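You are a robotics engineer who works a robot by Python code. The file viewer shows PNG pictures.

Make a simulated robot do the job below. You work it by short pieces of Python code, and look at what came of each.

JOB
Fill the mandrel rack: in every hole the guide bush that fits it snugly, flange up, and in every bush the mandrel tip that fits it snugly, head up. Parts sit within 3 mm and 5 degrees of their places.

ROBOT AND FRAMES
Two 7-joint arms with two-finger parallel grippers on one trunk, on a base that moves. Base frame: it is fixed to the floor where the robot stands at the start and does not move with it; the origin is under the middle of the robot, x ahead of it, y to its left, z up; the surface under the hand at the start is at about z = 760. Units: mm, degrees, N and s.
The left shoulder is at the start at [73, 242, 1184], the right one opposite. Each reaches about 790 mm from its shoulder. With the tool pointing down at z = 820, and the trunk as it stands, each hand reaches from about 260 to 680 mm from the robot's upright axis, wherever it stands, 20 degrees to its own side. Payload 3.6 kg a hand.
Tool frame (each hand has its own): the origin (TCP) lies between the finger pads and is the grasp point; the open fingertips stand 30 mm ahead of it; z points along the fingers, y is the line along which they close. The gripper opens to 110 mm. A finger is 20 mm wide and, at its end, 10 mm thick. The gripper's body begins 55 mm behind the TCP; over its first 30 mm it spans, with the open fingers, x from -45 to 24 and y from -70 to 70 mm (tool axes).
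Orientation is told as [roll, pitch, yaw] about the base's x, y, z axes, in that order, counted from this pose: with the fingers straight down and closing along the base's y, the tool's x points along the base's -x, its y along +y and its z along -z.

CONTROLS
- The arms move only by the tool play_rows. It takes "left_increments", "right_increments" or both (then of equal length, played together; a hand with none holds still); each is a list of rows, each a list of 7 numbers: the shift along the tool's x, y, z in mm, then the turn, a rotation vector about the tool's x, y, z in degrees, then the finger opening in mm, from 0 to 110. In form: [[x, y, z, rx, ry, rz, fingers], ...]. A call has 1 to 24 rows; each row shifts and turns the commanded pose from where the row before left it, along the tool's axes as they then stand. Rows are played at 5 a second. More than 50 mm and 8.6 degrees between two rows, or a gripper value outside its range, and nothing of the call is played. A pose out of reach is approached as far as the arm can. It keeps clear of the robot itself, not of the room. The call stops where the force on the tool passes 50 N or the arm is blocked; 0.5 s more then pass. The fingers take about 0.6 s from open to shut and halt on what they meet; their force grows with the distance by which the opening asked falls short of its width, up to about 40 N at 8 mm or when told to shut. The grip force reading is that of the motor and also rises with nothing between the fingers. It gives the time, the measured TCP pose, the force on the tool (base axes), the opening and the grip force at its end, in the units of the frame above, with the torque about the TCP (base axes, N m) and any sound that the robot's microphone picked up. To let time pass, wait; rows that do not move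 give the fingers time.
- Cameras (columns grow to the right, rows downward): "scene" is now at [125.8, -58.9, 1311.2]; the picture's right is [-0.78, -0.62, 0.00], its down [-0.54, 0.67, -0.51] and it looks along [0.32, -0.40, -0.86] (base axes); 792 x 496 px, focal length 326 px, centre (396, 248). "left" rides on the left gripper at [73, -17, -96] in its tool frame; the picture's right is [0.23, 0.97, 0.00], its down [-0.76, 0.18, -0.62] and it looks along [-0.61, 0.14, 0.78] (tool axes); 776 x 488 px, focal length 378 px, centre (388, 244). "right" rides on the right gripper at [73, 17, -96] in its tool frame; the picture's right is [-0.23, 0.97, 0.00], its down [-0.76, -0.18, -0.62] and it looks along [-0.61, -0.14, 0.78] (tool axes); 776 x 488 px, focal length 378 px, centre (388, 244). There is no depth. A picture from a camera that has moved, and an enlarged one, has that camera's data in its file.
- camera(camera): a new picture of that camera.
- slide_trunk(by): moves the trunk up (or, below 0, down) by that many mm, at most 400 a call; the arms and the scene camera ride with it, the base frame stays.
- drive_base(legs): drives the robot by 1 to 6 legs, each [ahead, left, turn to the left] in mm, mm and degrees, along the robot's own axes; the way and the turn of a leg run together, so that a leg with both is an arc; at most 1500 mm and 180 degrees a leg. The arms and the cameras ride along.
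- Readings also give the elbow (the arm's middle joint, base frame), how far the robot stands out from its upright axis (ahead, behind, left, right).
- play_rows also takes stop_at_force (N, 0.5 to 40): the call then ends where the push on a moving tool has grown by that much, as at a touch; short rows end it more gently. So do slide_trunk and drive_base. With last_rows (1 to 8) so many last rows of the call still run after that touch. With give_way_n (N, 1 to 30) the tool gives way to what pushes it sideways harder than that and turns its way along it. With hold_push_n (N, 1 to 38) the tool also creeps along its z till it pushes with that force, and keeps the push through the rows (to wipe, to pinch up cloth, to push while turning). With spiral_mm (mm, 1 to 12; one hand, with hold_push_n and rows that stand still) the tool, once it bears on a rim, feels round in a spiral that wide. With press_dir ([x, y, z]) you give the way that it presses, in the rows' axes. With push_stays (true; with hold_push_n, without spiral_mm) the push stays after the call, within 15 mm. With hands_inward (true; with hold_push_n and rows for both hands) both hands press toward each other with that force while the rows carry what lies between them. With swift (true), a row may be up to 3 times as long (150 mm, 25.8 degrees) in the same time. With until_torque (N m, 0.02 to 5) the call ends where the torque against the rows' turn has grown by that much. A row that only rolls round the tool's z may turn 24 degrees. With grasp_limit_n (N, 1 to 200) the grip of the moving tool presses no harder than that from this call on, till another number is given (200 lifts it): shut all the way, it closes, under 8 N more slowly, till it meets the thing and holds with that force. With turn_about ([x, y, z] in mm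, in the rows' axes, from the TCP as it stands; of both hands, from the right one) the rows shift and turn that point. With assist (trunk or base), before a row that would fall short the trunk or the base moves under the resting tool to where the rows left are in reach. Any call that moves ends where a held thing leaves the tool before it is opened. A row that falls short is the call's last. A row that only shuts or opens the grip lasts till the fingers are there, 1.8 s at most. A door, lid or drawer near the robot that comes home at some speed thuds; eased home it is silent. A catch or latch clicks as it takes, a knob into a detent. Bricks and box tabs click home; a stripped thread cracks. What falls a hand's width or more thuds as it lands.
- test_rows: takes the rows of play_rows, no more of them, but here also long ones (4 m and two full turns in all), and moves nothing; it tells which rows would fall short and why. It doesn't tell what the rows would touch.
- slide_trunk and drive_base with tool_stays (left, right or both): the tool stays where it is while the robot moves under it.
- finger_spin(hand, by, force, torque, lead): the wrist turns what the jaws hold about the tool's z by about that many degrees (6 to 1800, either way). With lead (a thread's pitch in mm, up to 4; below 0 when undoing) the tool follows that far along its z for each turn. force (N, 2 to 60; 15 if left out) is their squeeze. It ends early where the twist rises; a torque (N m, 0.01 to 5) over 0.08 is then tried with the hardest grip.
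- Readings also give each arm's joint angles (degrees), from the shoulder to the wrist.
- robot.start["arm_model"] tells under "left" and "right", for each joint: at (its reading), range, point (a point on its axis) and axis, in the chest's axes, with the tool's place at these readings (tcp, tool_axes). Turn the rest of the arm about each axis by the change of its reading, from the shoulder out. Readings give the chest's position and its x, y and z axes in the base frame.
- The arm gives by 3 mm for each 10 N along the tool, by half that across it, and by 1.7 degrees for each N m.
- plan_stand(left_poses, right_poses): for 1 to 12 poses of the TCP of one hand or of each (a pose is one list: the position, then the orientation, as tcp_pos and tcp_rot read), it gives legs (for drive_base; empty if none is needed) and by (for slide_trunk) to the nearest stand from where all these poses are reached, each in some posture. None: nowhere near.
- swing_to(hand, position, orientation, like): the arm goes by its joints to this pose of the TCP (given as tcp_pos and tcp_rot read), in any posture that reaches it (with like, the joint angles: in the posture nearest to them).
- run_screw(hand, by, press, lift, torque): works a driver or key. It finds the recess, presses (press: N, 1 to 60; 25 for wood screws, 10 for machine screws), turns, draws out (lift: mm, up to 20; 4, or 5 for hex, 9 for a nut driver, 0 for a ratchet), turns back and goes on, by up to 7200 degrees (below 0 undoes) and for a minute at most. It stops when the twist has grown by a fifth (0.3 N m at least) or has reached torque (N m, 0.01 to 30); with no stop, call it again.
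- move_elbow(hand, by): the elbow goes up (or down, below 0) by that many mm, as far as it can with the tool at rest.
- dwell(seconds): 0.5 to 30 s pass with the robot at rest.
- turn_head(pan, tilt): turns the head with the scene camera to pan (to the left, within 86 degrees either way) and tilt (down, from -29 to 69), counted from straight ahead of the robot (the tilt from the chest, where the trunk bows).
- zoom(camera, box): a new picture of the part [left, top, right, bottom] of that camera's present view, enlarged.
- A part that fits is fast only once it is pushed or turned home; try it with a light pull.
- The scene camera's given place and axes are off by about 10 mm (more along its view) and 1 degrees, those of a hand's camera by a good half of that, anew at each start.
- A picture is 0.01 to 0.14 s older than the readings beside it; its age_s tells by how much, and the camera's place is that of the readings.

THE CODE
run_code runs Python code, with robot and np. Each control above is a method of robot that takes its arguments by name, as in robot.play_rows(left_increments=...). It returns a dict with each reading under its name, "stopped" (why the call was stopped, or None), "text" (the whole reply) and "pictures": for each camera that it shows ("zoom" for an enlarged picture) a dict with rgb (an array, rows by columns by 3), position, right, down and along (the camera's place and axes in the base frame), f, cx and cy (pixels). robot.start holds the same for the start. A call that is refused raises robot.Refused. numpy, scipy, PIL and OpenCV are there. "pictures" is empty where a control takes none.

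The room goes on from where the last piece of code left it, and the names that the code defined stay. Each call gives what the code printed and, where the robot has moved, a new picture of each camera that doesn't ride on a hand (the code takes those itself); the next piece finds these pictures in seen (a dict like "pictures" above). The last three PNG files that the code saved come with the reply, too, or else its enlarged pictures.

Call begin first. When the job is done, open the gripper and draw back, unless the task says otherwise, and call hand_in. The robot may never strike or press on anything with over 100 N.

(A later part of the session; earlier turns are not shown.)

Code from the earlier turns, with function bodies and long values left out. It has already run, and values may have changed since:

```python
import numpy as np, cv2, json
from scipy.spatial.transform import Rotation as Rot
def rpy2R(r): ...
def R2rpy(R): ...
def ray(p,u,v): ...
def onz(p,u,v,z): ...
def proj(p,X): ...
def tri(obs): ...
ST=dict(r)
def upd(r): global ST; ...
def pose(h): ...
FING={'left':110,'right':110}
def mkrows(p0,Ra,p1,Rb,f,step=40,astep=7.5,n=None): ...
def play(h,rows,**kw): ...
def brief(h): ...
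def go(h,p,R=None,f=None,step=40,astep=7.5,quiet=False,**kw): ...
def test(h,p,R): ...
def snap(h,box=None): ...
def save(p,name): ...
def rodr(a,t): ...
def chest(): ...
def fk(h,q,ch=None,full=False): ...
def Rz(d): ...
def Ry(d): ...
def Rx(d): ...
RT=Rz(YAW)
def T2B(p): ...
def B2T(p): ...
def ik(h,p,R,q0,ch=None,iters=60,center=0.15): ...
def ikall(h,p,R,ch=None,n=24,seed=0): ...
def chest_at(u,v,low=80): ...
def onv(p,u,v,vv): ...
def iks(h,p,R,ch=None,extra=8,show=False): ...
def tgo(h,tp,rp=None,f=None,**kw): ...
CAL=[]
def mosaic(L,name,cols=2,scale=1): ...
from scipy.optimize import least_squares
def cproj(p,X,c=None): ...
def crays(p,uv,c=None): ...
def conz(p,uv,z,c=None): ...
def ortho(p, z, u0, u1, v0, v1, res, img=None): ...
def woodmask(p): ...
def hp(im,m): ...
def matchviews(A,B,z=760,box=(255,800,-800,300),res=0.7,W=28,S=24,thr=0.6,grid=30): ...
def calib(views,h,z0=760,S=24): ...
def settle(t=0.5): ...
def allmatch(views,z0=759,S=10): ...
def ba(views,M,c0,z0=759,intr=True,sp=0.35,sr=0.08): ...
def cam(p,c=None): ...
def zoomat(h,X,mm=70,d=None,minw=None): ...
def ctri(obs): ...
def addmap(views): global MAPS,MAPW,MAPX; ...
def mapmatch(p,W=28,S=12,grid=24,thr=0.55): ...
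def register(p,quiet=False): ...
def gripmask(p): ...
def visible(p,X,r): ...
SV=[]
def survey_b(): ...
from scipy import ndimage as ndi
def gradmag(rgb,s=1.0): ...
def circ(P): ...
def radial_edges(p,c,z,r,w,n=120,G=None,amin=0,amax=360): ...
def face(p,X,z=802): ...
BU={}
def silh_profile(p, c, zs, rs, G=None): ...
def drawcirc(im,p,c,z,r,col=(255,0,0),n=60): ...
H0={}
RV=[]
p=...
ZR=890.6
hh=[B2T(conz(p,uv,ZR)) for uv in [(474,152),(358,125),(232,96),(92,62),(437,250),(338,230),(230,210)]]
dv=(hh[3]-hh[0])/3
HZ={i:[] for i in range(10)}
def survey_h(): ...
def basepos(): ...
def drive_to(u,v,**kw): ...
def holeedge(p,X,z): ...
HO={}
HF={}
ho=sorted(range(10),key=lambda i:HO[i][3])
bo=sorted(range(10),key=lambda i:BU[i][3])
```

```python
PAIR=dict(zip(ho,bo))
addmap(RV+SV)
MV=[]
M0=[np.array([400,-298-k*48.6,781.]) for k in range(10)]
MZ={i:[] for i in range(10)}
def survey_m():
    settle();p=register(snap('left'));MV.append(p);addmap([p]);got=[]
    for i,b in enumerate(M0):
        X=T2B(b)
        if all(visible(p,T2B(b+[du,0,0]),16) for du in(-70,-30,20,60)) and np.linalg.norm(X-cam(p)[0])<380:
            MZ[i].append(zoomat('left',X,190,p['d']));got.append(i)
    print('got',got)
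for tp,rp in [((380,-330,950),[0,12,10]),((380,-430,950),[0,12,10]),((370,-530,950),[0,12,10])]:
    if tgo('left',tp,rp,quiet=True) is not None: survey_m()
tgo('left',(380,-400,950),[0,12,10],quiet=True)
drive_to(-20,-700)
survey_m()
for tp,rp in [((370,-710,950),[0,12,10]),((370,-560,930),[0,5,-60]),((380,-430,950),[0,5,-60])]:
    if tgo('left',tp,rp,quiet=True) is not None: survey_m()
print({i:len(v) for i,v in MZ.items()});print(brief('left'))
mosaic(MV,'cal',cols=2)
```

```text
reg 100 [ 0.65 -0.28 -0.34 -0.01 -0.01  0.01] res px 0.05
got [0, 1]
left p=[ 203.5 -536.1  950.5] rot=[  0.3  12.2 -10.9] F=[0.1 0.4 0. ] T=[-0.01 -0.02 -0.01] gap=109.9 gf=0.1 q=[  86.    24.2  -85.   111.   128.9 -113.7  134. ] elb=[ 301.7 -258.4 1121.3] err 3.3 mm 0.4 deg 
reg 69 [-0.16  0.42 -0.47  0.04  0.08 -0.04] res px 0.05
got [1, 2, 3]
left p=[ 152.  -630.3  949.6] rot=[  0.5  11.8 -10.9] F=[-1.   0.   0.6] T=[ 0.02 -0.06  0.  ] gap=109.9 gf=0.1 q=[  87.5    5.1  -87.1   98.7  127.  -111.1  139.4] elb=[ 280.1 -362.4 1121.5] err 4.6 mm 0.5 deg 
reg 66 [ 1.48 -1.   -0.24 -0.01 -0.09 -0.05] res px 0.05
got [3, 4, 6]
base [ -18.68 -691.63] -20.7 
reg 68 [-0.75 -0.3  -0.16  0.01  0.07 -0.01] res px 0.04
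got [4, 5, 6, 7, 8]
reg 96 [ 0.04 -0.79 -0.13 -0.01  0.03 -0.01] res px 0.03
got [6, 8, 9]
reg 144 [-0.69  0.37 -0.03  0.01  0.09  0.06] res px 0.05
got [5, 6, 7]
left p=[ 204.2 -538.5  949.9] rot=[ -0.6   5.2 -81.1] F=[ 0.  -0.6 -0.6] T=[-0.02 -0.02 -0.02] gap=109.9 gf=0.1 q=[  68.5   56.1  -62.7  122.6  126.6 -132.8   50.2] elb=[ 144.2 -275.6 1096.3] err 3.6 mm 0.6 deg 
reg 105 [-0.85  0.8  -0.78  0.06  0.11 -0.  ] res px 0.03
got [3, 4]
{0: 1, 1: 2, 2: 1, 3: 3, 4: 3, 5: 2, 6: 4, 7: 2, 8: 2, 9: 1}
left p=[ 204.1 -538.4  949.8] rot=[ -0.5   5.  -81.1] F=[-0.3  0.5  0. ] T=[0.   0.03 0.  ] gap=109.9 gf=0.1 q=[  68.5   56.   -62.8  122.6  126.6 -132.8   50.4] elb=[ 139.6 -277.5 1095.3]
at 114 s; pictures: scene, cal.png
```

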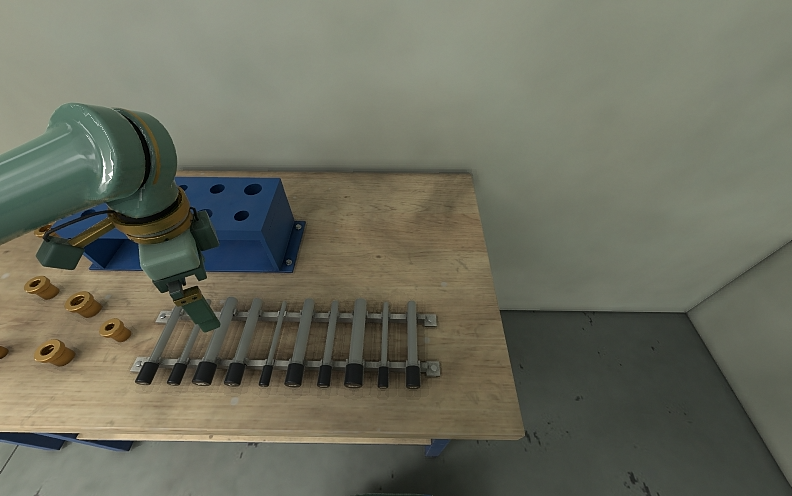

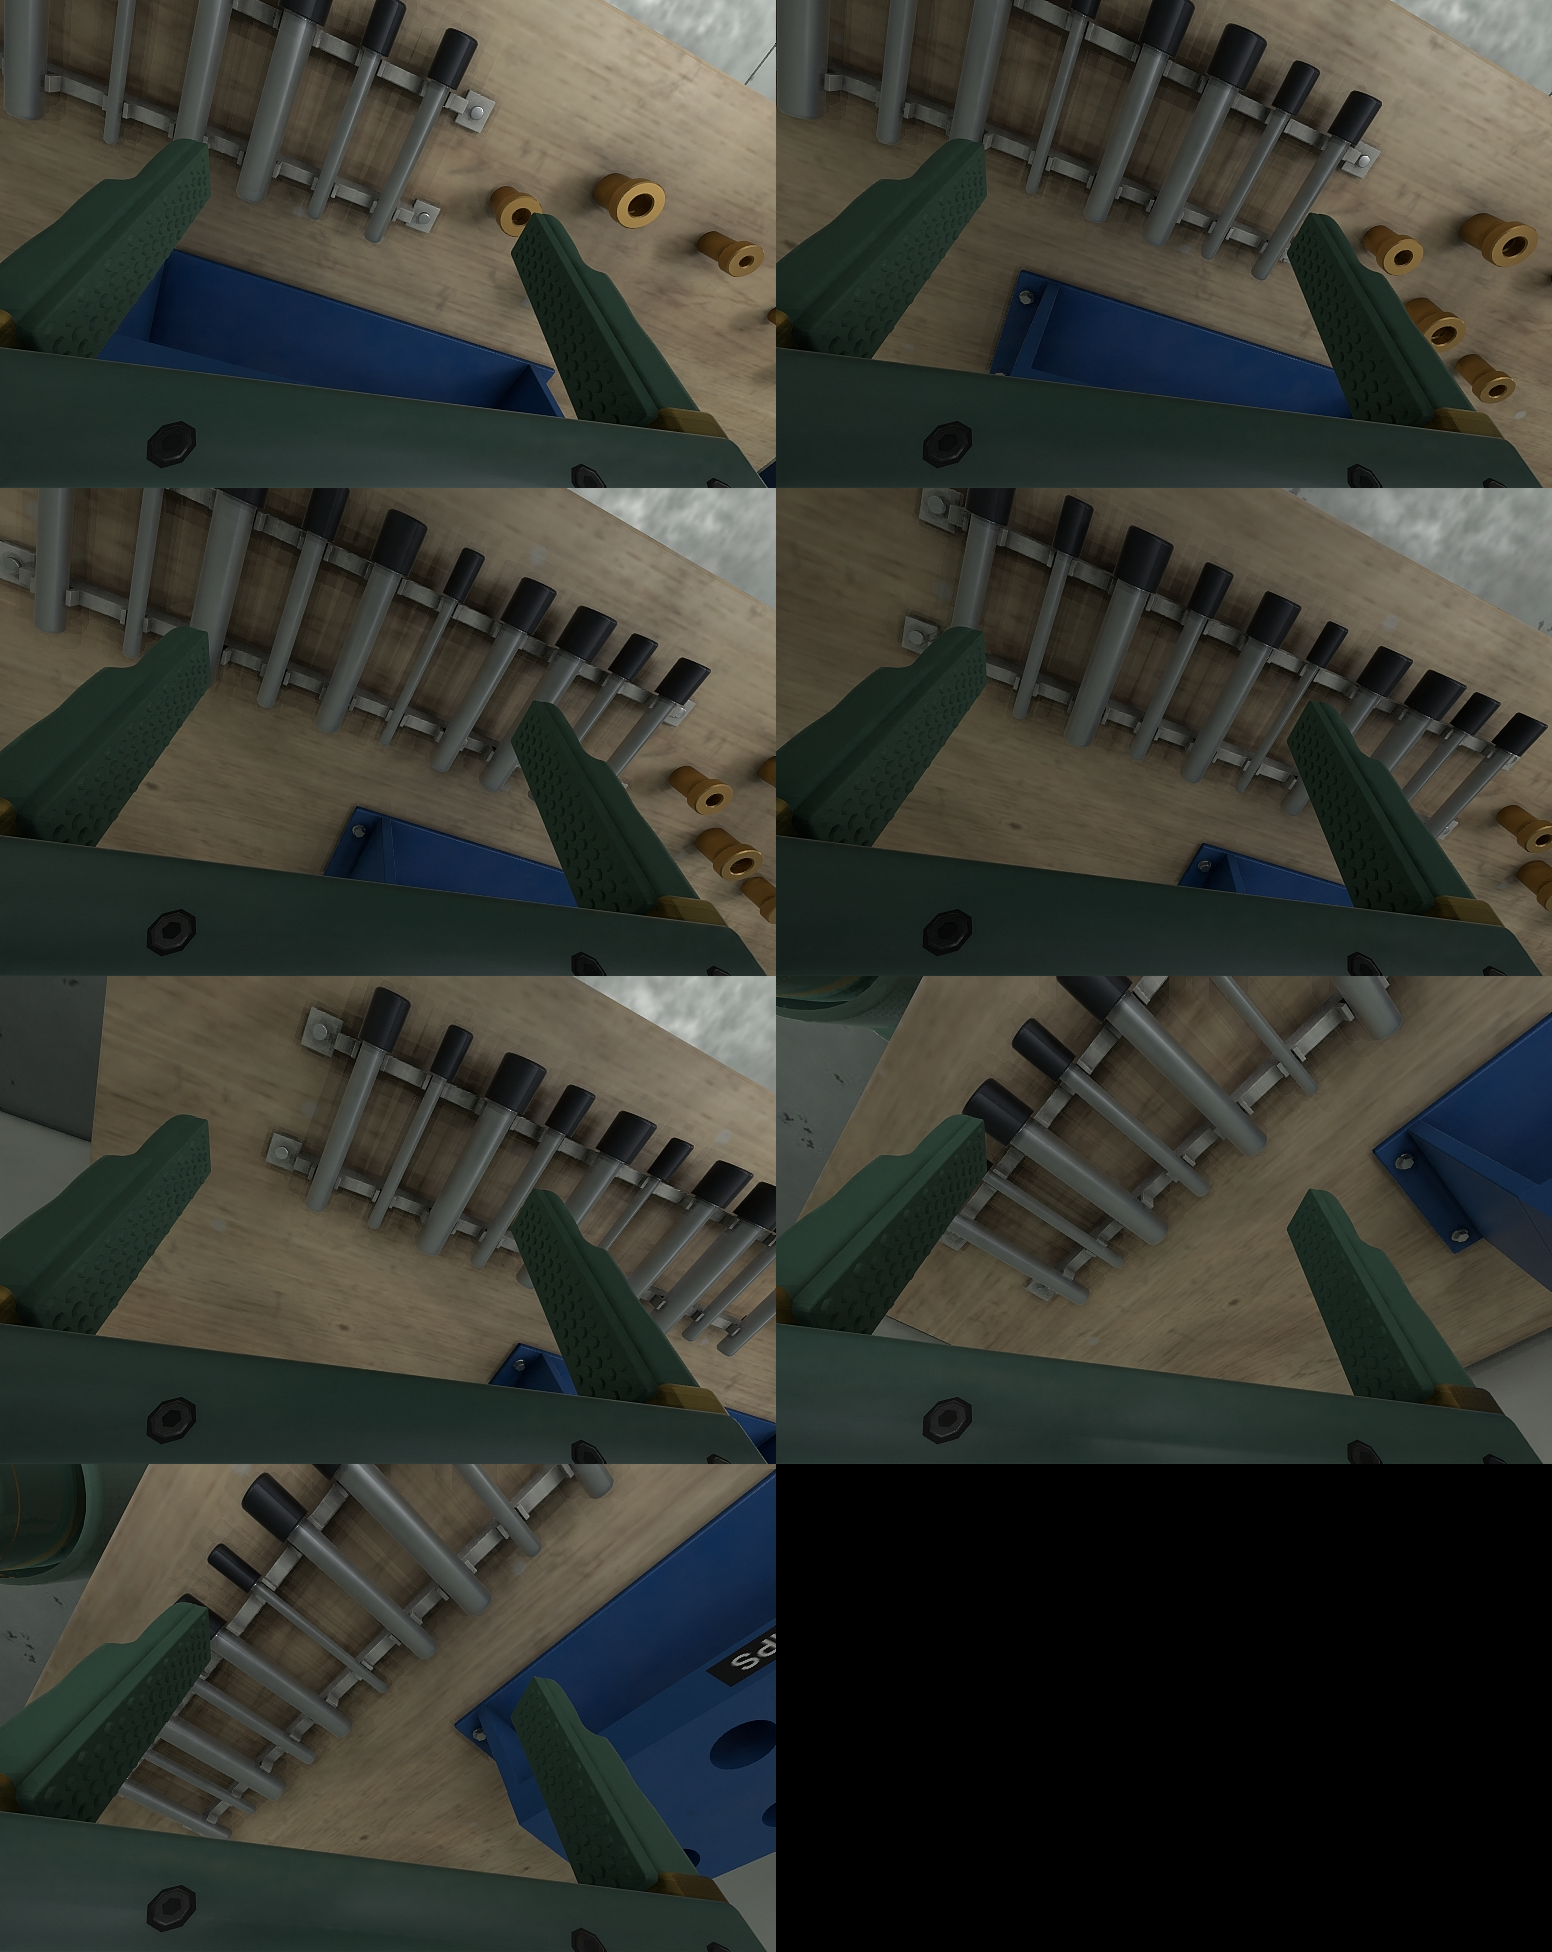

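```python
print(ctri([(MV[3],(1070-776+35,625-488)),(MV[6],(217,1552-1464))]))
ims=[ortho(MV[k],783,290,490,-770,-260,0.5)[0] for k in (1,2,4,5)]
save(np.vstack(ims),'o')
mosaic([MZ[4][1],MZ[4][2],MZ[7][0],MZ[7][1]],'z')
```

```text
(array([  93.65, -670.12,  665.92]), [array([ 69. , -33.4]), array([16.5, 76.2])])
at 114 s; pictures: o.png, z.png
```

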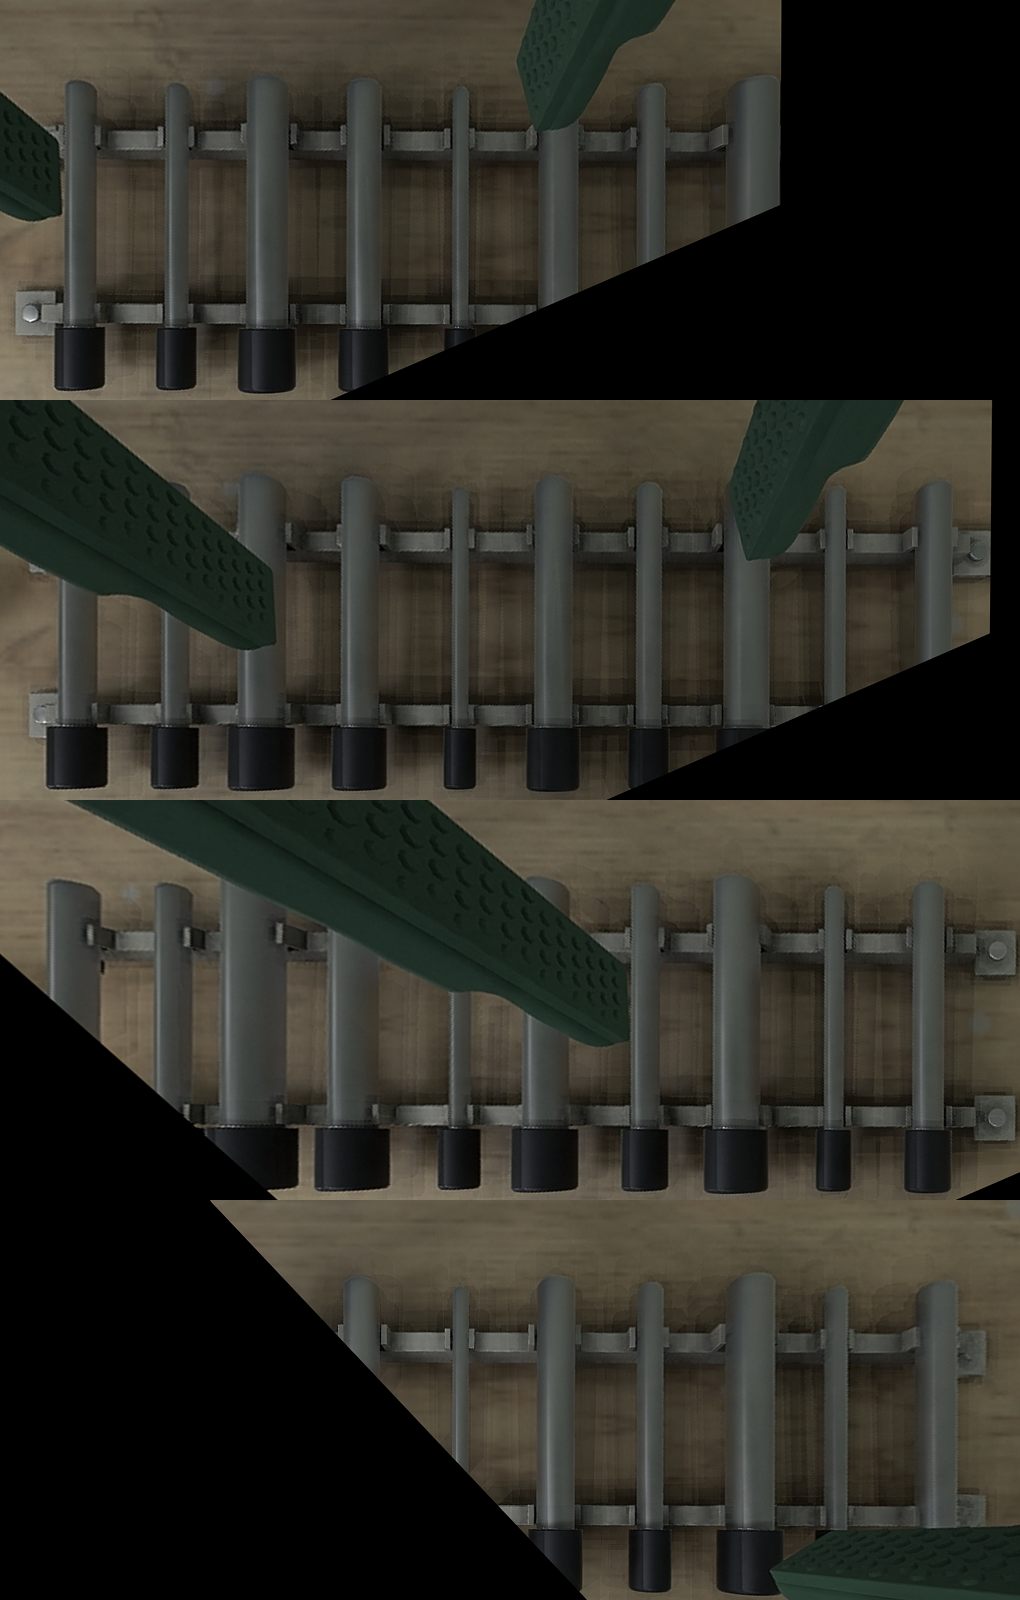

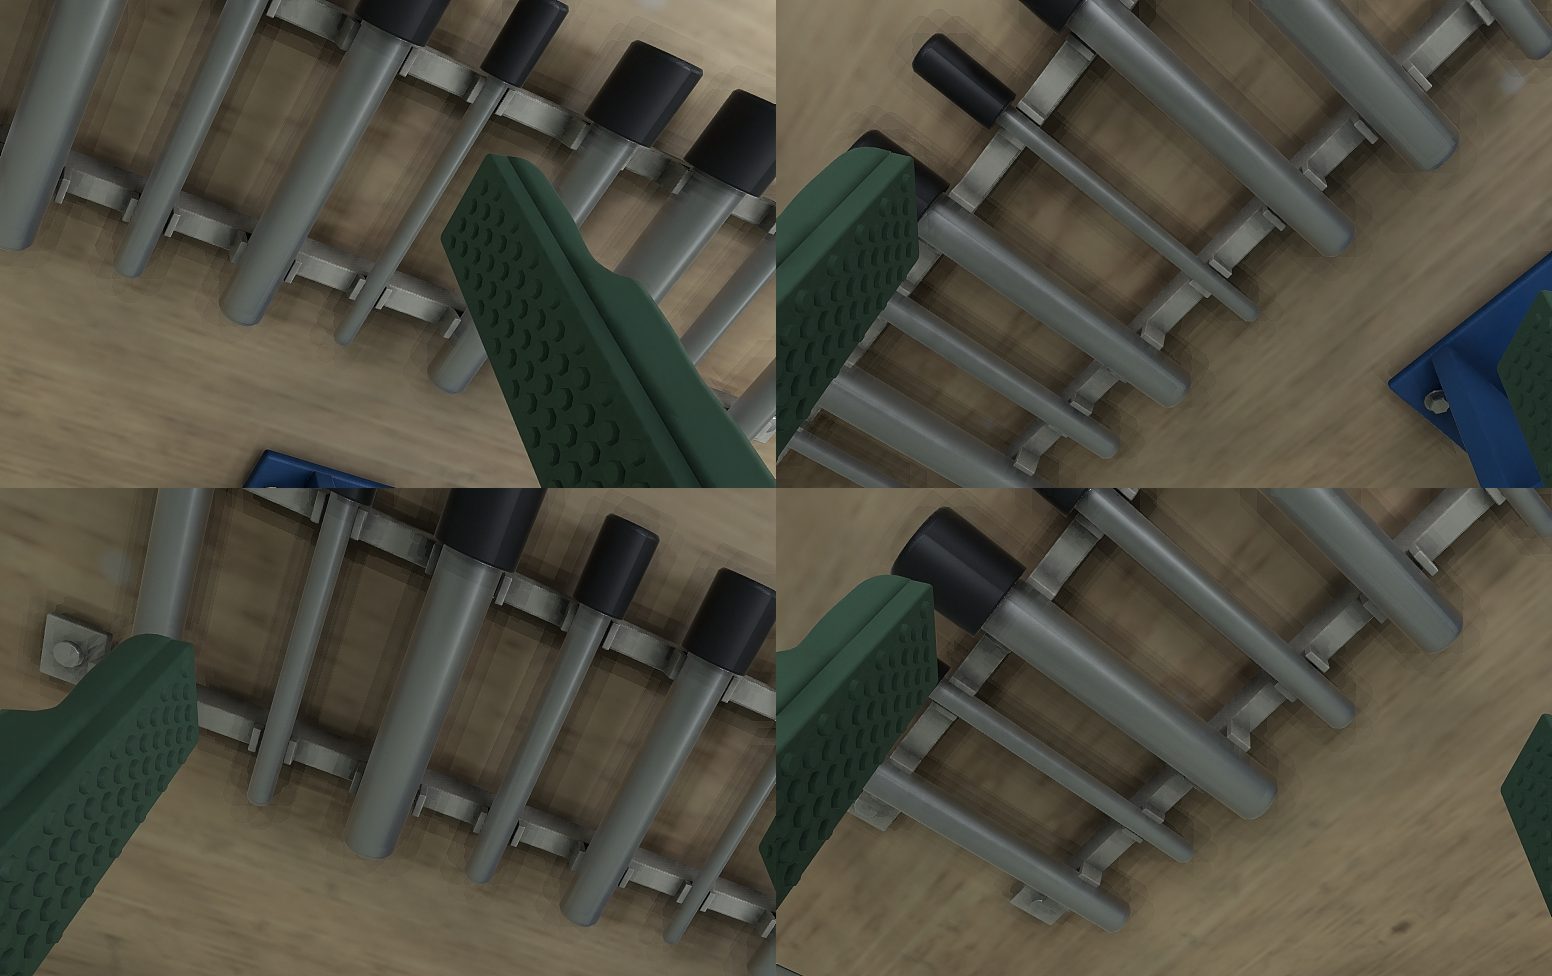

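```python
def sig_gray(p):
    im=cv2.GaussianBlur(p['rgb'].astype(np.float32),(0,0),0.8);return (im[...,0]-im[...,2])/(im[...,0]+im[...,2]+20)
def cyl_edges(p,A,d,ts,r,w,S,sign=1,gm=None,thr=0.0):
    o,_=cam(p);n=np.cross(d,A-o);n/=np.linalg.norm(n);out=[];H,W=S.shape
    rs=np.linspace(max(r-w,0.5),r+w,81)
    for s in(1,-1):
        X=A+ts[:,None,None]*d+s*rs[None,:,None]*n;uv=cproj(p,X)
        ok=(uv.min((1,2))>1)&(uv[...,0].max(1)<W-2)&(uv[...,1].max(1)<H-2)
        v=ndi.map_coordinates(S,[uv[...,1],uv[...,0]],order=3,mode='nearest')
        if gm is not None: ok&=ndi.map_coordinates(gm,[uv[...,1],uv[...,0]],order=0,mode='nearest').sum(1)==0
        g=sign*np.gradient(ndi.gaussian_filter1d(v,2,axis=1),axis=1);k=g.argmax(1);ok&=(k>1)&(k<79)
        e=uv[np.arange(len(ts)),k];out.append(np.c_[e,np.full(len(ts),s)][ok])
    return np.vstack(out)
def cyl_res(p,e,A,d,r):
    o,D=crays(p,e[:,:2]);n=np.cross(d,D);n/=np.linalg.norm(n,axis=1)[:,None]
    return -((A-o)@n.T)*e[:,2]-r
def dil(m,k=7): return cv2.dilate(m,np.ones((k,k),np.uint8))
views=MV+[z for L_ in MZ.values() for z in L_]
for p in views: p['S']=sig_gray(p);p['gm']=dil(gripmask(p))
MA={}
d0=[14,11,20,17,8,18.5,12.5,21.5,9.5,15.5]
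for i in range(10):
    x=np.array([-300.5-47*i,783,0,0,d0[i]/2,d0[i]/2+4])
    for w in(3,1.5):
        A=T2B([326,x[0],x[1]]);d=T2B([1,x[2],x[3]]);E=[]
        for p in views:
            if np.linalg.norm(cam(p)[0]-A)>330: continue
            e=cyl_edges(p,A,d,np.arange(20,80,3.),x[4],w,p['S'],gm=p['gm']);e2=cyl_edges(p,A,d,np.arange(-25,-6,3.),x[5],w,p['S'],gm=p['gm'])
            E.append((p,e,e2))
        def res(x):
            A=T2B([326,x[0],x[1]]);d=T2B([1,x[2],x[3]]);d/=np.linalg.norm(d)
            return np.concatenate([np.r_[cyl_res(p,e,A,d,x[4]),cyl_res(p,e2,A,d,x[5])]*(1 if p['f']>400 else 0.5) for p,e,e2 in E])
        s=least_squares(res,x,loss='cauchy',f_scale=0.2,x_scale=[1,1,.01,.01,1,1]);x=s.x
    MA[i]=x;print(i,'v %.2f z %.2f yaw %.2f pitch %.2f d %.2f D %.2f'%(x[0],x[1],np.degrees(x[2]),np.degrees(x[3]),2*x[4],2*x[5]),len(s.fun),np.median(np.abs(s.fun)).round(2))
```

```text
0 v -301.83 z 786.93 yaw 0.11 pitch 0.96 d 11.42 D 19.99 321 0.22
1 v -348.93 z 785.48 yaw -0.26 pitch -0.17 d 10.87 D 16.93 379 0.1
2 v -394.92 z 789.87 yaw -0.24 pitch 1.58 d 19.34 D 26.51 527 0.17
3 v -441.68 z 788.32 yaw -0.04 pitch -0.22 d 16.34 D 22.97 651 0.16
4 v -489.87 z 783.60 yaw -0.31 pitch -0.26 d 8.16 D 14.15 845 0.09
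5 v -536.93 z 788.92 yaw -0.30 pitch -0.19 d 18.48 D 24.66 920 0.13
6 v -583.93 z 785.86 yaw -0.26 pitch -0.27 d 12.70 D 18.65 946 0.1
7 v -630.91 z 790.47 yaw -0.25 pitch -0.34 d 21.53 D 27.67 767 0.08
8 v -676.93 z 784.20 yaw -0.26 pitch -0.18 d 9.81 D 15.59 636 0.07
9 v -724.15 z 786.99 yaw -0.12 pitch 0.09 d 15.59 D 22.42 494 0.08
at 114 s; pictures: none, as the robot has not moved
```

```python
for i in range(10):
    x=np.array([-301.9-47*i,779.6+d0[i]/2,-0.0045,-0.003,d0[i]/2,d0[i]/2+3])
    for w in(2.5,1.0):
        A=T2B([326,x[0],x[1]]);d=T2B([1,x[2],x[3]]);E=[]
        for p in views:
            if np.linalg.norm(cam(p)[0]-A)>330: continue
            e=cyl_edges(p,A,d,np.arange(20,80,3.),x[4],w,p['S'],gm=p['gm']);e2=cyl_edges(p,A,d,np.arange(-25,-6,3.),x[5],w,p['S'],gm=p['gm'])
            E.append((p,e,e2))
        def res(x):
            A=T2B([326,x[0],x[1]]);d=T2B([1,x[2],x[3]]);d/=np.linalg.norm(d)
            return np.concatenate([np.r_[cyl_res(p,e,A,d,x[4]),cyl_res(p,e2,A,d,x[5])]*(1 if p['f']>400 else 0.5) for p,e,e2 in E])
        s=least_squares(res,x,loss='cauchy',f_scale=0.2,x_scale=[1,1,.01,.01,1,1]);x=s.x
    MA[i]=x;print(i,'v %.2f z %.2f yaw %.2f pitch %.2f d %.2f D %.2f'%(x[0],x[1],np.degrees(x[2]),np.degrees(x[3]),2*x[4],2*x[5]),len(s.fun),np.median(np.abs(s.fun)).round(2))
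mo=sorted(range(10),key=lambda i:MA[i][4])
for a_,b_,m_ in zip(ho,bo,mo): print('hole',a_,'bush',b_,'bore %.2f'%(2*BU[b_][4]-2),'tip',m_,'%.2f'%(2*MA[m_][4]))
ims=[]
for i,p in((0,MZ[0][0]),(2,MZ[2][0]),(5,MZ[5][1]),(8,MZ[8][1])):
    im=p['rgb'].copy();x=MA[i];a=np.linspace(0,2*np.pi,30)
    for u,r_ in((296,x[5]),(326,x[5]),(446,x[4])):
        for q in cproj(p,np.c_[u+0*a,x[0]+(u-326)*x[2]+r_*np.cos(a),x[1]+r_*np.sin(a)]@RT.T): cv2.circle(im,(int(round(q[0])),int(round(q[1]))),1,(255,0,0),-1)
    ims.append(im)
mosaic(ims,'z')
```

```text
0 v -301.83 z 786.90 yaw 0.11 pitch 0.93 d 11.46 D 20.02 321 0.22
1 v -348.85 z 785.40 yaw -0.35 pitch 0.11 d 10.77 D 16.87 380 0.12
2 v -394.79 z 790.48 yaw -0.43 pitch 1.92 d 18.97 D 25.84 518 0.18
3 v -441.85 z 788.37 yaw -0.20 pitch -0.25 d 16.97 D 23.04 657 0.12
4 v -489.90 z 783.57 yaw -0.27 pitch -0.22 d 8.16 D 14.27 853 0.09
5 v -536.92 z 789.03 yaw -0.30 pitch -0.22 d 18.42 D 24.53 919 0.15
6 v -583.94 z 785.85 yaw -0.25 pitch -0.26 d 12.70 D 18.70 953 0.1
7 v -630.96 z 790.55 yaw -0.23 pitch -0.41 d 21.59 D 27.86 774 0.1
8 v -676.95 z 784.19 yaw -0.25 pitch -0.16 d 9.82 D 15.62 638 0.06
9 v -724.14 z 787.04 yaw -0.15 pitch 0.02 d 15.61 D 22.29 497 0.07
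hole 2 bush 2 bore 8.65 tip 4 8.16
hole 7 bush 3 bore 10.14 tip 8 9.82
hole 0 bush 1 bore 11.65 tip 1 10.77
hole 5 bush 9 bore 13.14 tip 0 11.46
hole 4 bush 6 bore 14.63 tip 6 12.70
hole 8 bush 4 bore 16.15 tip 9 15.61
hole 1 bush 7 bore 17.65 tip 3 16.97
hole 6 bush 0 bore 19.14 tip 5 18.42
hole 3 bush 8 bore 20.66 tip 2 18.97
hole 9 bush 5 bore 22.13 tip 7 21.59
at 114 s; pictures: z.png
```

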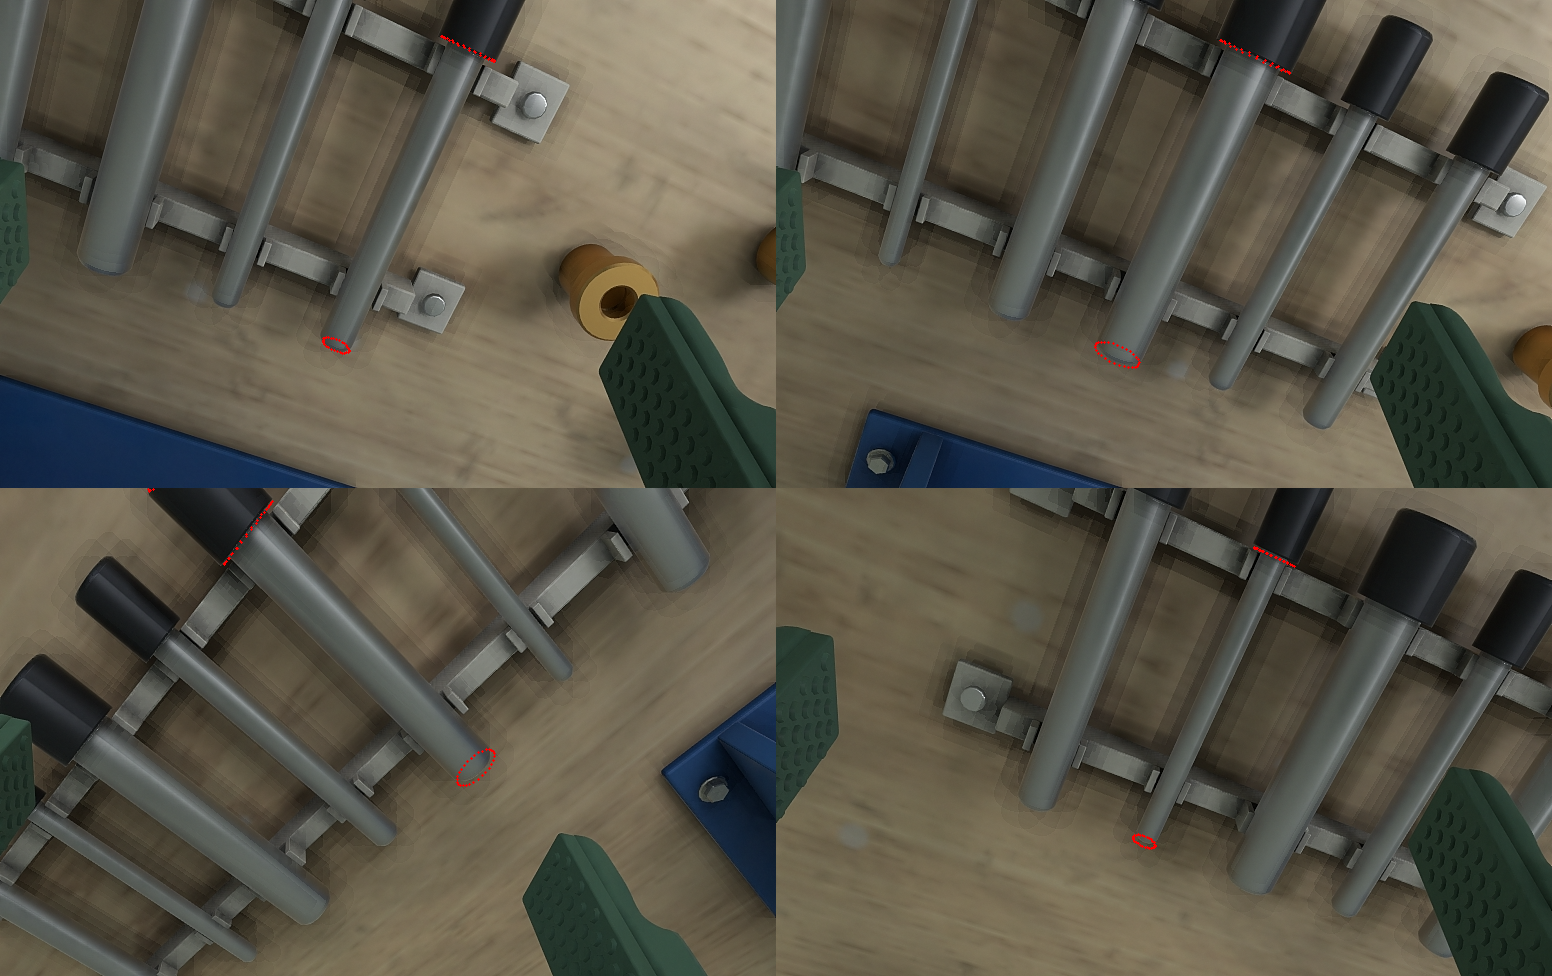

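```python
TIP=dict(zip(ho,[4,8,1,6,0,9,3,5,2,7]));print(PAIR,TIP)
RD=RT@rpy2R([0,0,0])
def tpose(p):
    d=p['d'];return p['tp']+d[:3],Rot.from_rotvec(d[3:],degrees=True).as_matrix()@p['tR']
def delta(h,dp,drv=(0,0,0),f=None,n=None,step=40,**kw):
    # shift by dp and turn by drv, both in base axes
    p0,Ra=pose(h);Rb=Rot.from_rotvec(drv,degrees=True).as_matrix()@Ra
    return play(h,mkrows(p0,Ra,p0+np.array(dp),Rb,FING[h] if f is None else f,step=step,n=n),**kw)
def look(h='left',reg=None):
    settle();p=snap(h);(reg or register)(p,quiet=True);return p
def servo(h,pt,Rt,tol=0.4,atol=0.25,it=4,reg=None):
    for k in range(it+1):
        p=look(h,reg);pp,Rr=tpose(p);e=pt-pp;ea=Rot.from_matrix(Rt@Rr.T).as_rotvec(degrees=True)
        print('  servo err',B2T(e),B2T(ea))
        if (np.linalg.norm(e)<tol and np.linalg.norm(ea)<atol) or k==it: return p
        delta(h,e,ea)
tgo('left',(400,-430,1010),[0,0,0],quiet=True)
drive_to(-50,-420)
b=9;X=BU[b][:3]
tgo('left',B2T(X)*[1,1,0]+[0,0,900],[0,0,0],f=2*BU[b][3]+2+20)
tgo('left',B2T(X)*[1,1,0]+[0,0,845],[0,0,0])
p=servo('left',np.r_[X[:2],845],RD)
save(p,'a');save(zoomat('left',X+[0,0,5],90,p['d']),'z')
```

```text
{2: 2, 7: 3, 0: 1, 5: 9, 4: 6, 8: 4, 1: 7, 6: 0, 3: 8, 9: 5} {2: 4, 7: 8, 0: 1, 5: 6, 4: 0, 8: 9, 1: 3, 6: 5, 3: 2, 9: 7}
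base [ -50.55 -421.94] -20.8 
left p=[ 287.3 -334.1  900.6] rot=[ -0.1   0.  -21. ] F=[-0.6  0.4 -0.3] T=[0.05 0.   0.  ] gap=52.7 gf=0.0 q=[  69.9   47.7  -72.7  113.3  108.9 -114.2   99.7] elb=[ 226.7  -48.9 1082.4] err 3.7 mm 0.1 deg 
left p=[ 283.1 -333.   846.6] rot=[ -0.1   0.  -21.1] F=[ 0.3 -0.5 -0.6] T=[-0.02 -0.01 -0.03] gap=52.7 gf=0.1 q=[  61.7   46.1  -71.6  110.4   98.9 -109.1   95. ] elb=[ 213.6  -52.9 1049.2] err 1.8 mm 0.1 deg 
  servo err [ 0.79  0.22 -2.35] [ 0.18 -0.16 -0.01]
  servo err [ 0.47 -0.11  1.78] [-0.11  0.05  0.11]
  servo err [ 0.45  0.38 -0.73] [-0.39 -0.03  0.05]
  servo err [2.08 1.88 1.73] [ 0.08 -0.08  0.03]
  servo err [-0.77 -1.21 -2.3 ] [ 0.15  0.22 -0.12]
at 126 s; pictures: scene, a.png, z.png
```

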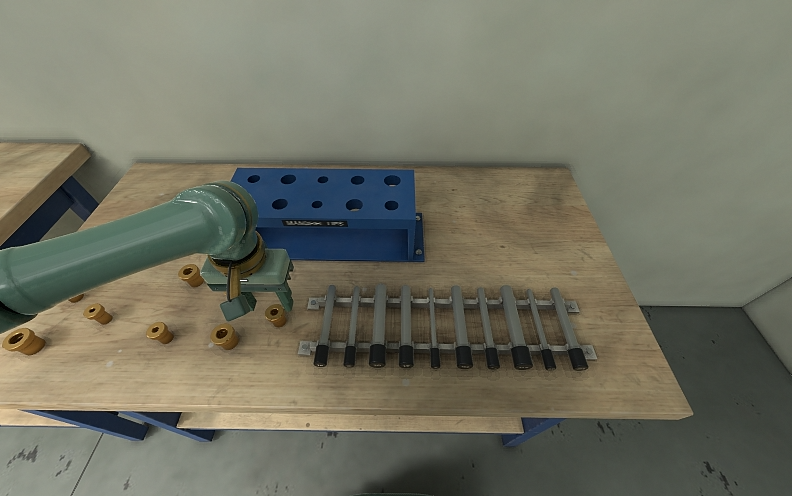

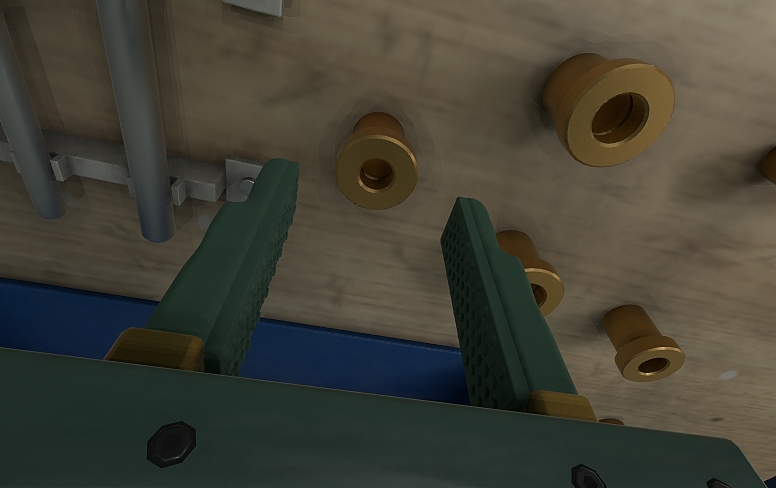

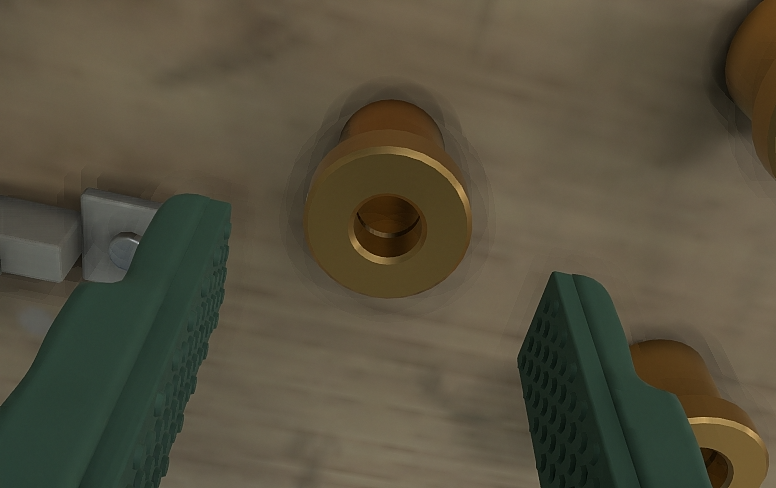

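```python
def vp():
    p=look();pp,Rr=tpose(p);return B2T(pp),R2rpy(RT.T@Rr),B2T(p['tp']),p
a0=vp();print(a0[:3],len(mapmatch(a0[3])),ST['chest position'])
for dp,n in [((0,0,0),1),((0,0,0),3),((0,0,2),1),((0,0,2),1),((0,0,-2),1),((1,0,0),1),((1,0,0),1),((-1,0,0),1),((0,1,0),1),((0,1,0),1),((0,-1,0),1),((0,0,-2),4),((0,0,2),4)]:
    delta('left',T2B(dp),n=n);a1=vp();print(dp,n,'true',a1[0]-a0[0],'rot',a1[1]-a0[1],'read',a1[2]-a0[2],ST['left_elbow'],ST['chest position']);a0=a1
```

```text
(array([ 385.14, -208.59,  847.24]), array([-0.16, -0.23,  0.11]), array([ 385.63, -208.77,  846.1 ])) 60 [-146.5, -393.7, 1187.8]
(0, 0, 0) 1 true [ 0.02  0.04 -0.06] rot [0.01 0.   0.01] read [-0.04  0.09  0.  ] [214.0, -51.3, 1050.3] [-146.5, -393.7, 1187.8]
(0, 0, 0) 3 true [-0.01 -0.01 -0.  ] rot [ 0.    0.01 -0.  ] read [0. 0. 0.] [214.0, -51.3, 1050.3] [-146.5, -393.7, 1187.8]
(0, 0, 2) 1 true [-1.29 -0.84 -1.03] rot [ 0.11  0.06 -0.14] read [-0.7 -0.7  1.2] [212.8, -52.8, 1050.9] [-146.6, -393.7, 1187.8]
(0, 0, 2) 1 true [ 2.19 -0.11  4.91] rot [-0.06 -0.08  0.09] read [1.51 0.26 3.4 ] [215.4, -50.4, 1052.4] [-146.5, -393.7, 1187.8]
(0, 0, -2) 1 true [-2.04 -1.18 -4.62] rot [0.05 0.12 0.06] read [-1.3  -1.36 -3.1 ] [212.4, -52.1, 1050.3] [-146.5, -393.7, 1187.8]
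(1, 0, 0) 1 true [0.76 0.17 1.64] rot [ 0.   -0.08  0.01] read [-0.2   0.24  0.3 ] [212.4, -52.1, 1050.3] [-146.5, -393.7, 1187.8]
(1, 0, 0) 1 true [ 1.91 -0.29 -1.61] rot [ 0.02  0.02 -0.11] read [ 2.19 -0.12 -0.4 ] [213.5, -55.5, 1049.2] [-146.5, -393.7, 1187.8]
(-1, 0, 0) 1 true [0.48 0.71 1.82] rot [-0.09 -0.01  0.04] read [-0.66  0.6   0.6 ] [214.5, -53.2, 1052.5] [-146.5, -393.7, 1187.8]
(0, 1, 0) 1 true [-1.36  1.42  0.22] rot [-0.02 -0.02  0.06] read [-0.34  1.16  1.1 ] [211.3, -48.4, 1053.9] [-146.5, -393.7, 1187.8]
(0, 1, 0) 1 true [ 1.74  0.34 -1.17] rot [-0.06 -0.04  0.03] read [ 0.25  0.74 -1.9 ] [211.3, -48.4, 1053.9] [-146.5, -393.7, 1187.8]
(0, -1, 0) 1 true [0.93 0.52 0.87] rot [ 0.19  0.04 -0.  ] read [ 1.68 -0.75  0.8 ] [211.3, -48.4, 1053.9] [-146.5, -393.7, 1187.8]
(0, 0, -2) 4 true [-1.54 -1.07 -2.05] rot [-0.03 -0.07 -0.04] read [-2.15  0.03 -1.6 ] [212.5, -51.2, 1050.7] [-146.5, -393.7, 1187.8]
(0, 0, 2) 4 true [-0.05  0.53  0.56] rot [ 0.01  0.2  -0.09] read [0.75 0.29 1.3 ] [213.1, -53.1, 1053.6] [-146.6, -393.7, 1187.8]
at 140 s; pictures: scene
```

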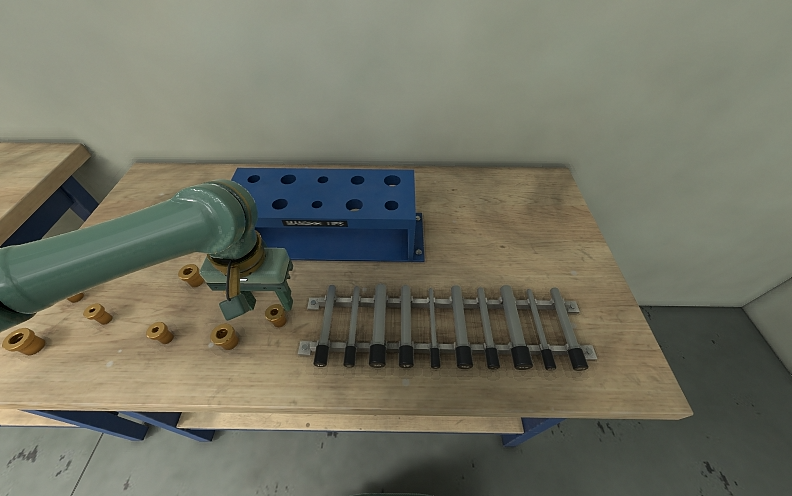

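```python
a0=vp();cum=np.zeros(3)
for dp,n,kw in [((0.1,0,0),1,{}),((0.1,0,0),1,{}),((0,0.3,0),1,{}),((0,-0.3,0),1,{}),((0.5,0,0),1,{}),((-0.5,0,0),1,{}),((0,0,1),10,{}),((0,0,-1),10,{}),((0,0,2),1,dict(stop_at_force=10)),((0,0,-2),1,dict(stop_at_force=10)),((0,0,2),1,dict(stop_at_force=10)),((0,0,-2),1,dict(give_way_n=10)),((0,0,2),1,dict(give_way_n=10)),((0,0,-2),1,dict(give_way_n=10))]:
    delta('left',T2B(dp),n=n,**kw);a1=vp();cum+=a1[0]-a0[0]-dp;print(dp,n,kw,'true',a1[0]-a0[0],'cum err',cum,'rot',a1[1]-a0[1]);a0=a1
print(a0[0])
```

```text
(0.1, 0, 0) 1 {} true [ 0.03 -0.08  0.06] cum err [-0.07 -0.08  0.06] rot [0.02 0.02 0.01]
(0.1, 0, 0) 1 {} true [-0.02  0.05 -0.09] cum err [-0.18 -0.03 -0.03] rot [-0.01 -0.01 -0.01]
(0, 0.3, 0) 1 {} true [-2.88 -0.39  1.14] cum err [-3.06 -0.73  1.11] rot [-0.03 -0.13  0.16]
(0, -0.3, 0) 1 {} true [ 0.07 -0.18 -0.  ] cum err [-2.99 -0.6   1.11] rot [0.01 0.01 0.01]
(0.5, 0, 0) 1 {} true [ 0.32 -0.08 -0.52] cum err [-3.17 -0.68  0.59] rot [-0.01 -0.   -0.01]
(-0.5, 0, 0) 1 {} true [-0.65 -0.04  0.58] cum err [-3.32 -0.72  1.17] rot [-0.   -0.01  0.01]
(0, 0, 1) 10 {} true [3.07 1.09 0.68] cum err [-0.25  0.37  0.85] rot [-0.01  0.07 -0.03]
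(0, 0, -1) 10 {} true [ 0.02 -0.1  -0.24] cum err [-0.23  0.27  1.6 ] rot [-0.01 -0.   -0.01]
(0, 0, 2) 1 {'stop_at_force': 10} true [-0.35 -1.12 -0.3 ] cum err [-0.58 -0.85 -0.69] rot [ 0.1  -0.04 -0.09]
(0, 0, -2) 1 {'stop_at_force': 10} true [0.61 1.69 0.43] cum err [0.03 0.83 1.74] rot [-0.03  0.03  0.03]
(0, 0, 2) 1 {'stop_at_force': 10} true [-0.58 -0.    2.01] cum err [-0.54  0.83  1.75] rot [ 0.04 -0.03  0.04]
(0, 0, -2) 1 {'give_way_n': 10} true [ 1.01 -1.01 -1.8 ] cum err [ 0.47 -0.18  1.95] rot [-0.11 -0.01 -0.01]
(0, 0, 2) 1 {'give_way_n': 10} true [-1.64 -1.    1.88] cum err [-1.18 -1.19  1.83] rot [ 0.07 -0.01  0.03]
(0, 0, -2) 1 {'give_way_n': 10} true [ 1.71  0.08 -3.23] cum err [ 0.54 -1.11  0.6 ] rot [-0.1   0.06 -0.08]
[ 387.94 -209.51  847.8 ]
at 158 s; pictures: scene
```

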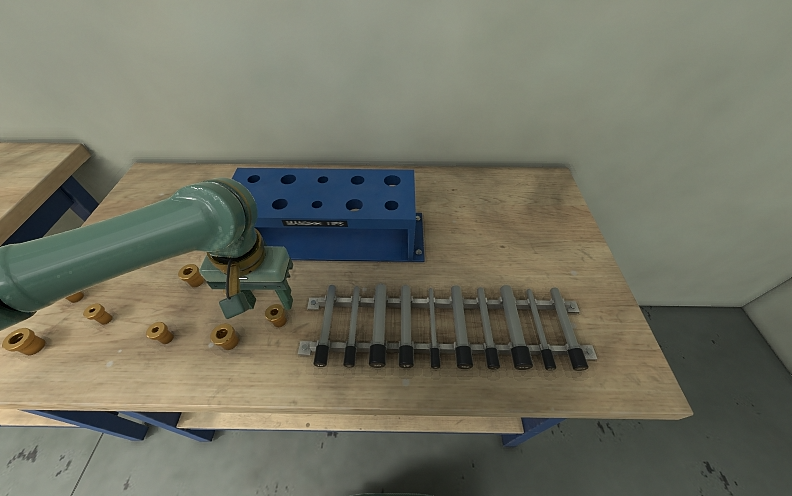

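```python
def t2w(p,Xt):
    pp,Rr=tpose(p);return pp+np.array(Xt,float)@Rr.T
def drawpoly(im,p,P,col=(255,0,0)):
    uv=cproj(p,P)
    cv2.polylines(im,[np.round(uv*16).astype(np.int32)],True,col,1,cv2.LINE_AA,4)
p=look();g=ST['left_finger_gap']/2;ims=[]
for s in(1,-1):
    z=zoomat('left',t2w(p,[0,s*g,12]),50,p['d']);im=z['rgb'].copy()
    drawpoly(im,z,t2w(p,[[10,s*g,30],[-10,s*g,30],[-10,s*g,0],[10,s*g,0]]))
    drawpoly(im,z,t2w(p,[[10,s*g,30],[10,s*(g+10),30],[10,s*(g+10),0],[10,s*g,0]]),(255,255,0));ims.append(im)
mosaic(ims,'z')
```

```text
at 158 s; pictures: scene, z.png
```

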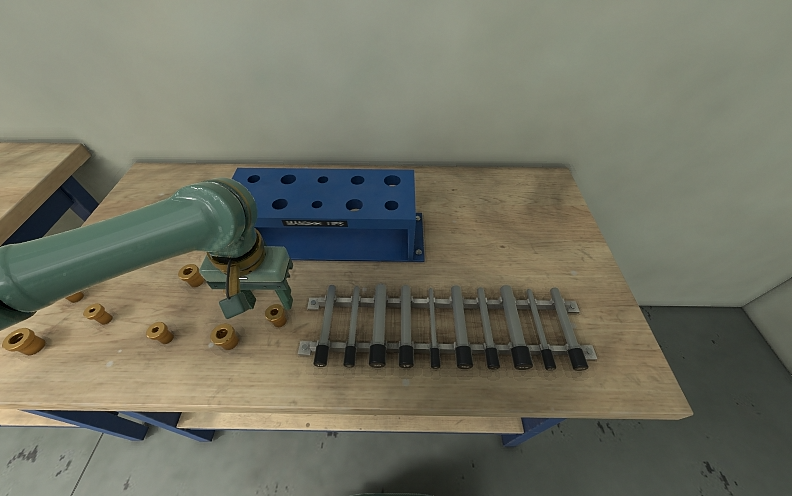

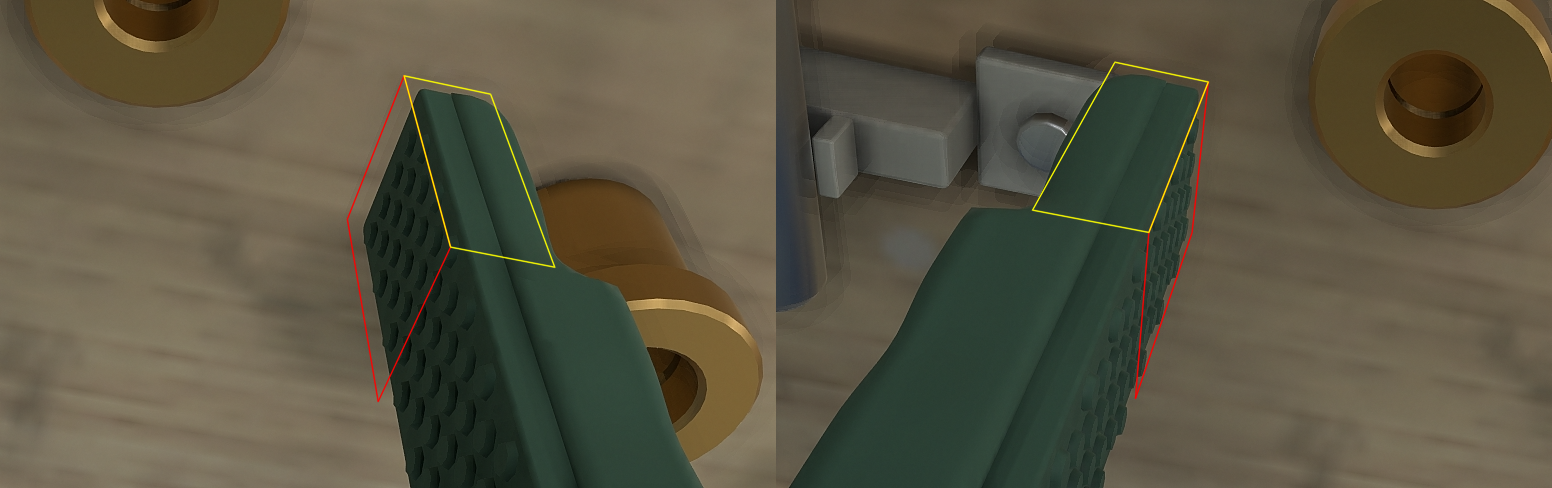

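```python
def align(h,errfn,tol=(0.6,0.6,1.0),atol=0.3,it=10,verbose=False):
    # errfn -> (error to go, base axes; turn to go). The arm lands ~1 mm off at random, so the mean is corrected and it is tried again.
    cum=np.zeros(3);est=[];cr=np.zeros(3);er=[];tol=np.array(tol);flip=1
    for k in range(it+1):
        e,ea,p=errfn();est.append(e+cum);er.append(ea+cr)
        if verbose: print('  ',k,B2T(e),B2T(ea))
        if ((np.abs(B2T(e))<tol).all() and np.linalg.norm(ea)<atol) or k==it: break
        if (np.abs(B2T(e))<tol+0.45).all() and np.linalg.norm(ea)<atol:
            d=T2B(np.clip(B2T(e),-0.5,0.5)*(np.abs(B2T(e))>tol*0.6));dr=np.zeros(3)
            delta(h,d)
        else:
            d=np.mean(est,0)-cum;dr=np.mean(er,0)-cr
            if np.linalg.norm(d)<1.2:
                p0,Ra=pose(h);up=np.array([0,0,1.5]);R2=Rot.from_rotvec(dr,degrees=True).as_matrix()@Ra
                play(h,mkrows(p0,Ra,p0+up,Ra,FING[h])+mkrows(p0+up,Ra,p0+d,R2,FING[h]))
            else: delta(h,d,dr)
        cum+=d;cr+=dr
    print('  aligned after',k,'err',B2T(e),B2T(ea));return e,ea,p
def poseerr(h,pt,Rt,reg=None):
    def f():
        p=look(h,reg);pp,Rr=tpose(p);return pt-pp,Rot.from_matrix(Rt@Rr.T).as_rotvec(degrees=True),p
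    return f
def grip(h,f,n=3,**kw): return play(h,[[0,0,0,0,0,0,f]]*n,**kw)
p=look();pp,Rr=tpose(p);tgt=np.r_[X[:2],819]
r=delta('left',tgt-pp,stop_at_force=8);print(r['stopped'])
e,ea,p=align('left',poseerr('left',tgt,RD),tol=(1,0.7,1),verbose=True)
Rg=tpose(p)[1];pg=tpose(p)[0]
save(zoomat('left',X,80,p['d']),'z0')
r=grip('left',0);print(brief('left'))
p=look();save(zoomat('left',X,80,p['d']),'z1')
r=delta('left',[0,0,40],step=15);print(brief('left'))
p=look();z=zoomat('left',t2w(p,[0,0,30]),70,p['d']);save(z,'z2')
```

```text
None
   0 [ 1.39 -2.66 -2.51] [ 0.06  0.16 -0.03]
   1 [-0.    0.91  2.39] [ 0.08  0.18 -0.17]
   2 [-1.58  1.13  0.35] [ 0.16  0.17 -0.11]
   3 [-0.47 -1.39 -0.41] [ 0.03  0.2  -0.09]
   4 [-1.12 -0.19 -0.09] [ 0.09 -0.26 -0.17]
   5 [-0.87 -0.87  0.38] [ 0.06 -0.31 -0.23]
   6 [-0.27  0.88 -0.49] [ 0.1  -0.34 -0.29]
   7 [-0.69  1.12 -0.51] [ 0.16 -0.32 -0.19]
   8 [ 1.66 -0.69  1.09] [ 0.03  0.09 -0.08]
   9 [-0.41  0.95  1.38] [-0.02  0.13  0.  ]
   10 [-0.39  0.93  1.33] [-0.02  0.12  0.  ]
  aligned after 10 err [-0.39  0.93  1.33] [-0.02  0.12  0.  ]
left p=[ 284.  -332.9  818.3] rot=[ -0.1  -0.2 -21.2] F=[0.3 0.  0.9] T=[-0.01  0.   -0.03] gap=31.3 gf=40.0 q=[  58.7   45.   -72.1  107.5   93.8 -105.2   91.7] elb=[ 205.8  -55.  1037.7]
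left p=[ 281.7 -334.5  857.6] rot=[ -0.1  -0.3 -21.2] F=[-0.3  0.2 -1.2] T=[0.03 0.   0.01] gap=31.3 gf=40.1 q=[  63.7   46.6  -72.4  111.8  100.7 -110.    96.7] elb=[ 218.8  -49.9 1057. ]
at 175 s; pictures: scene, z0.png, z1.png, z2.png
```

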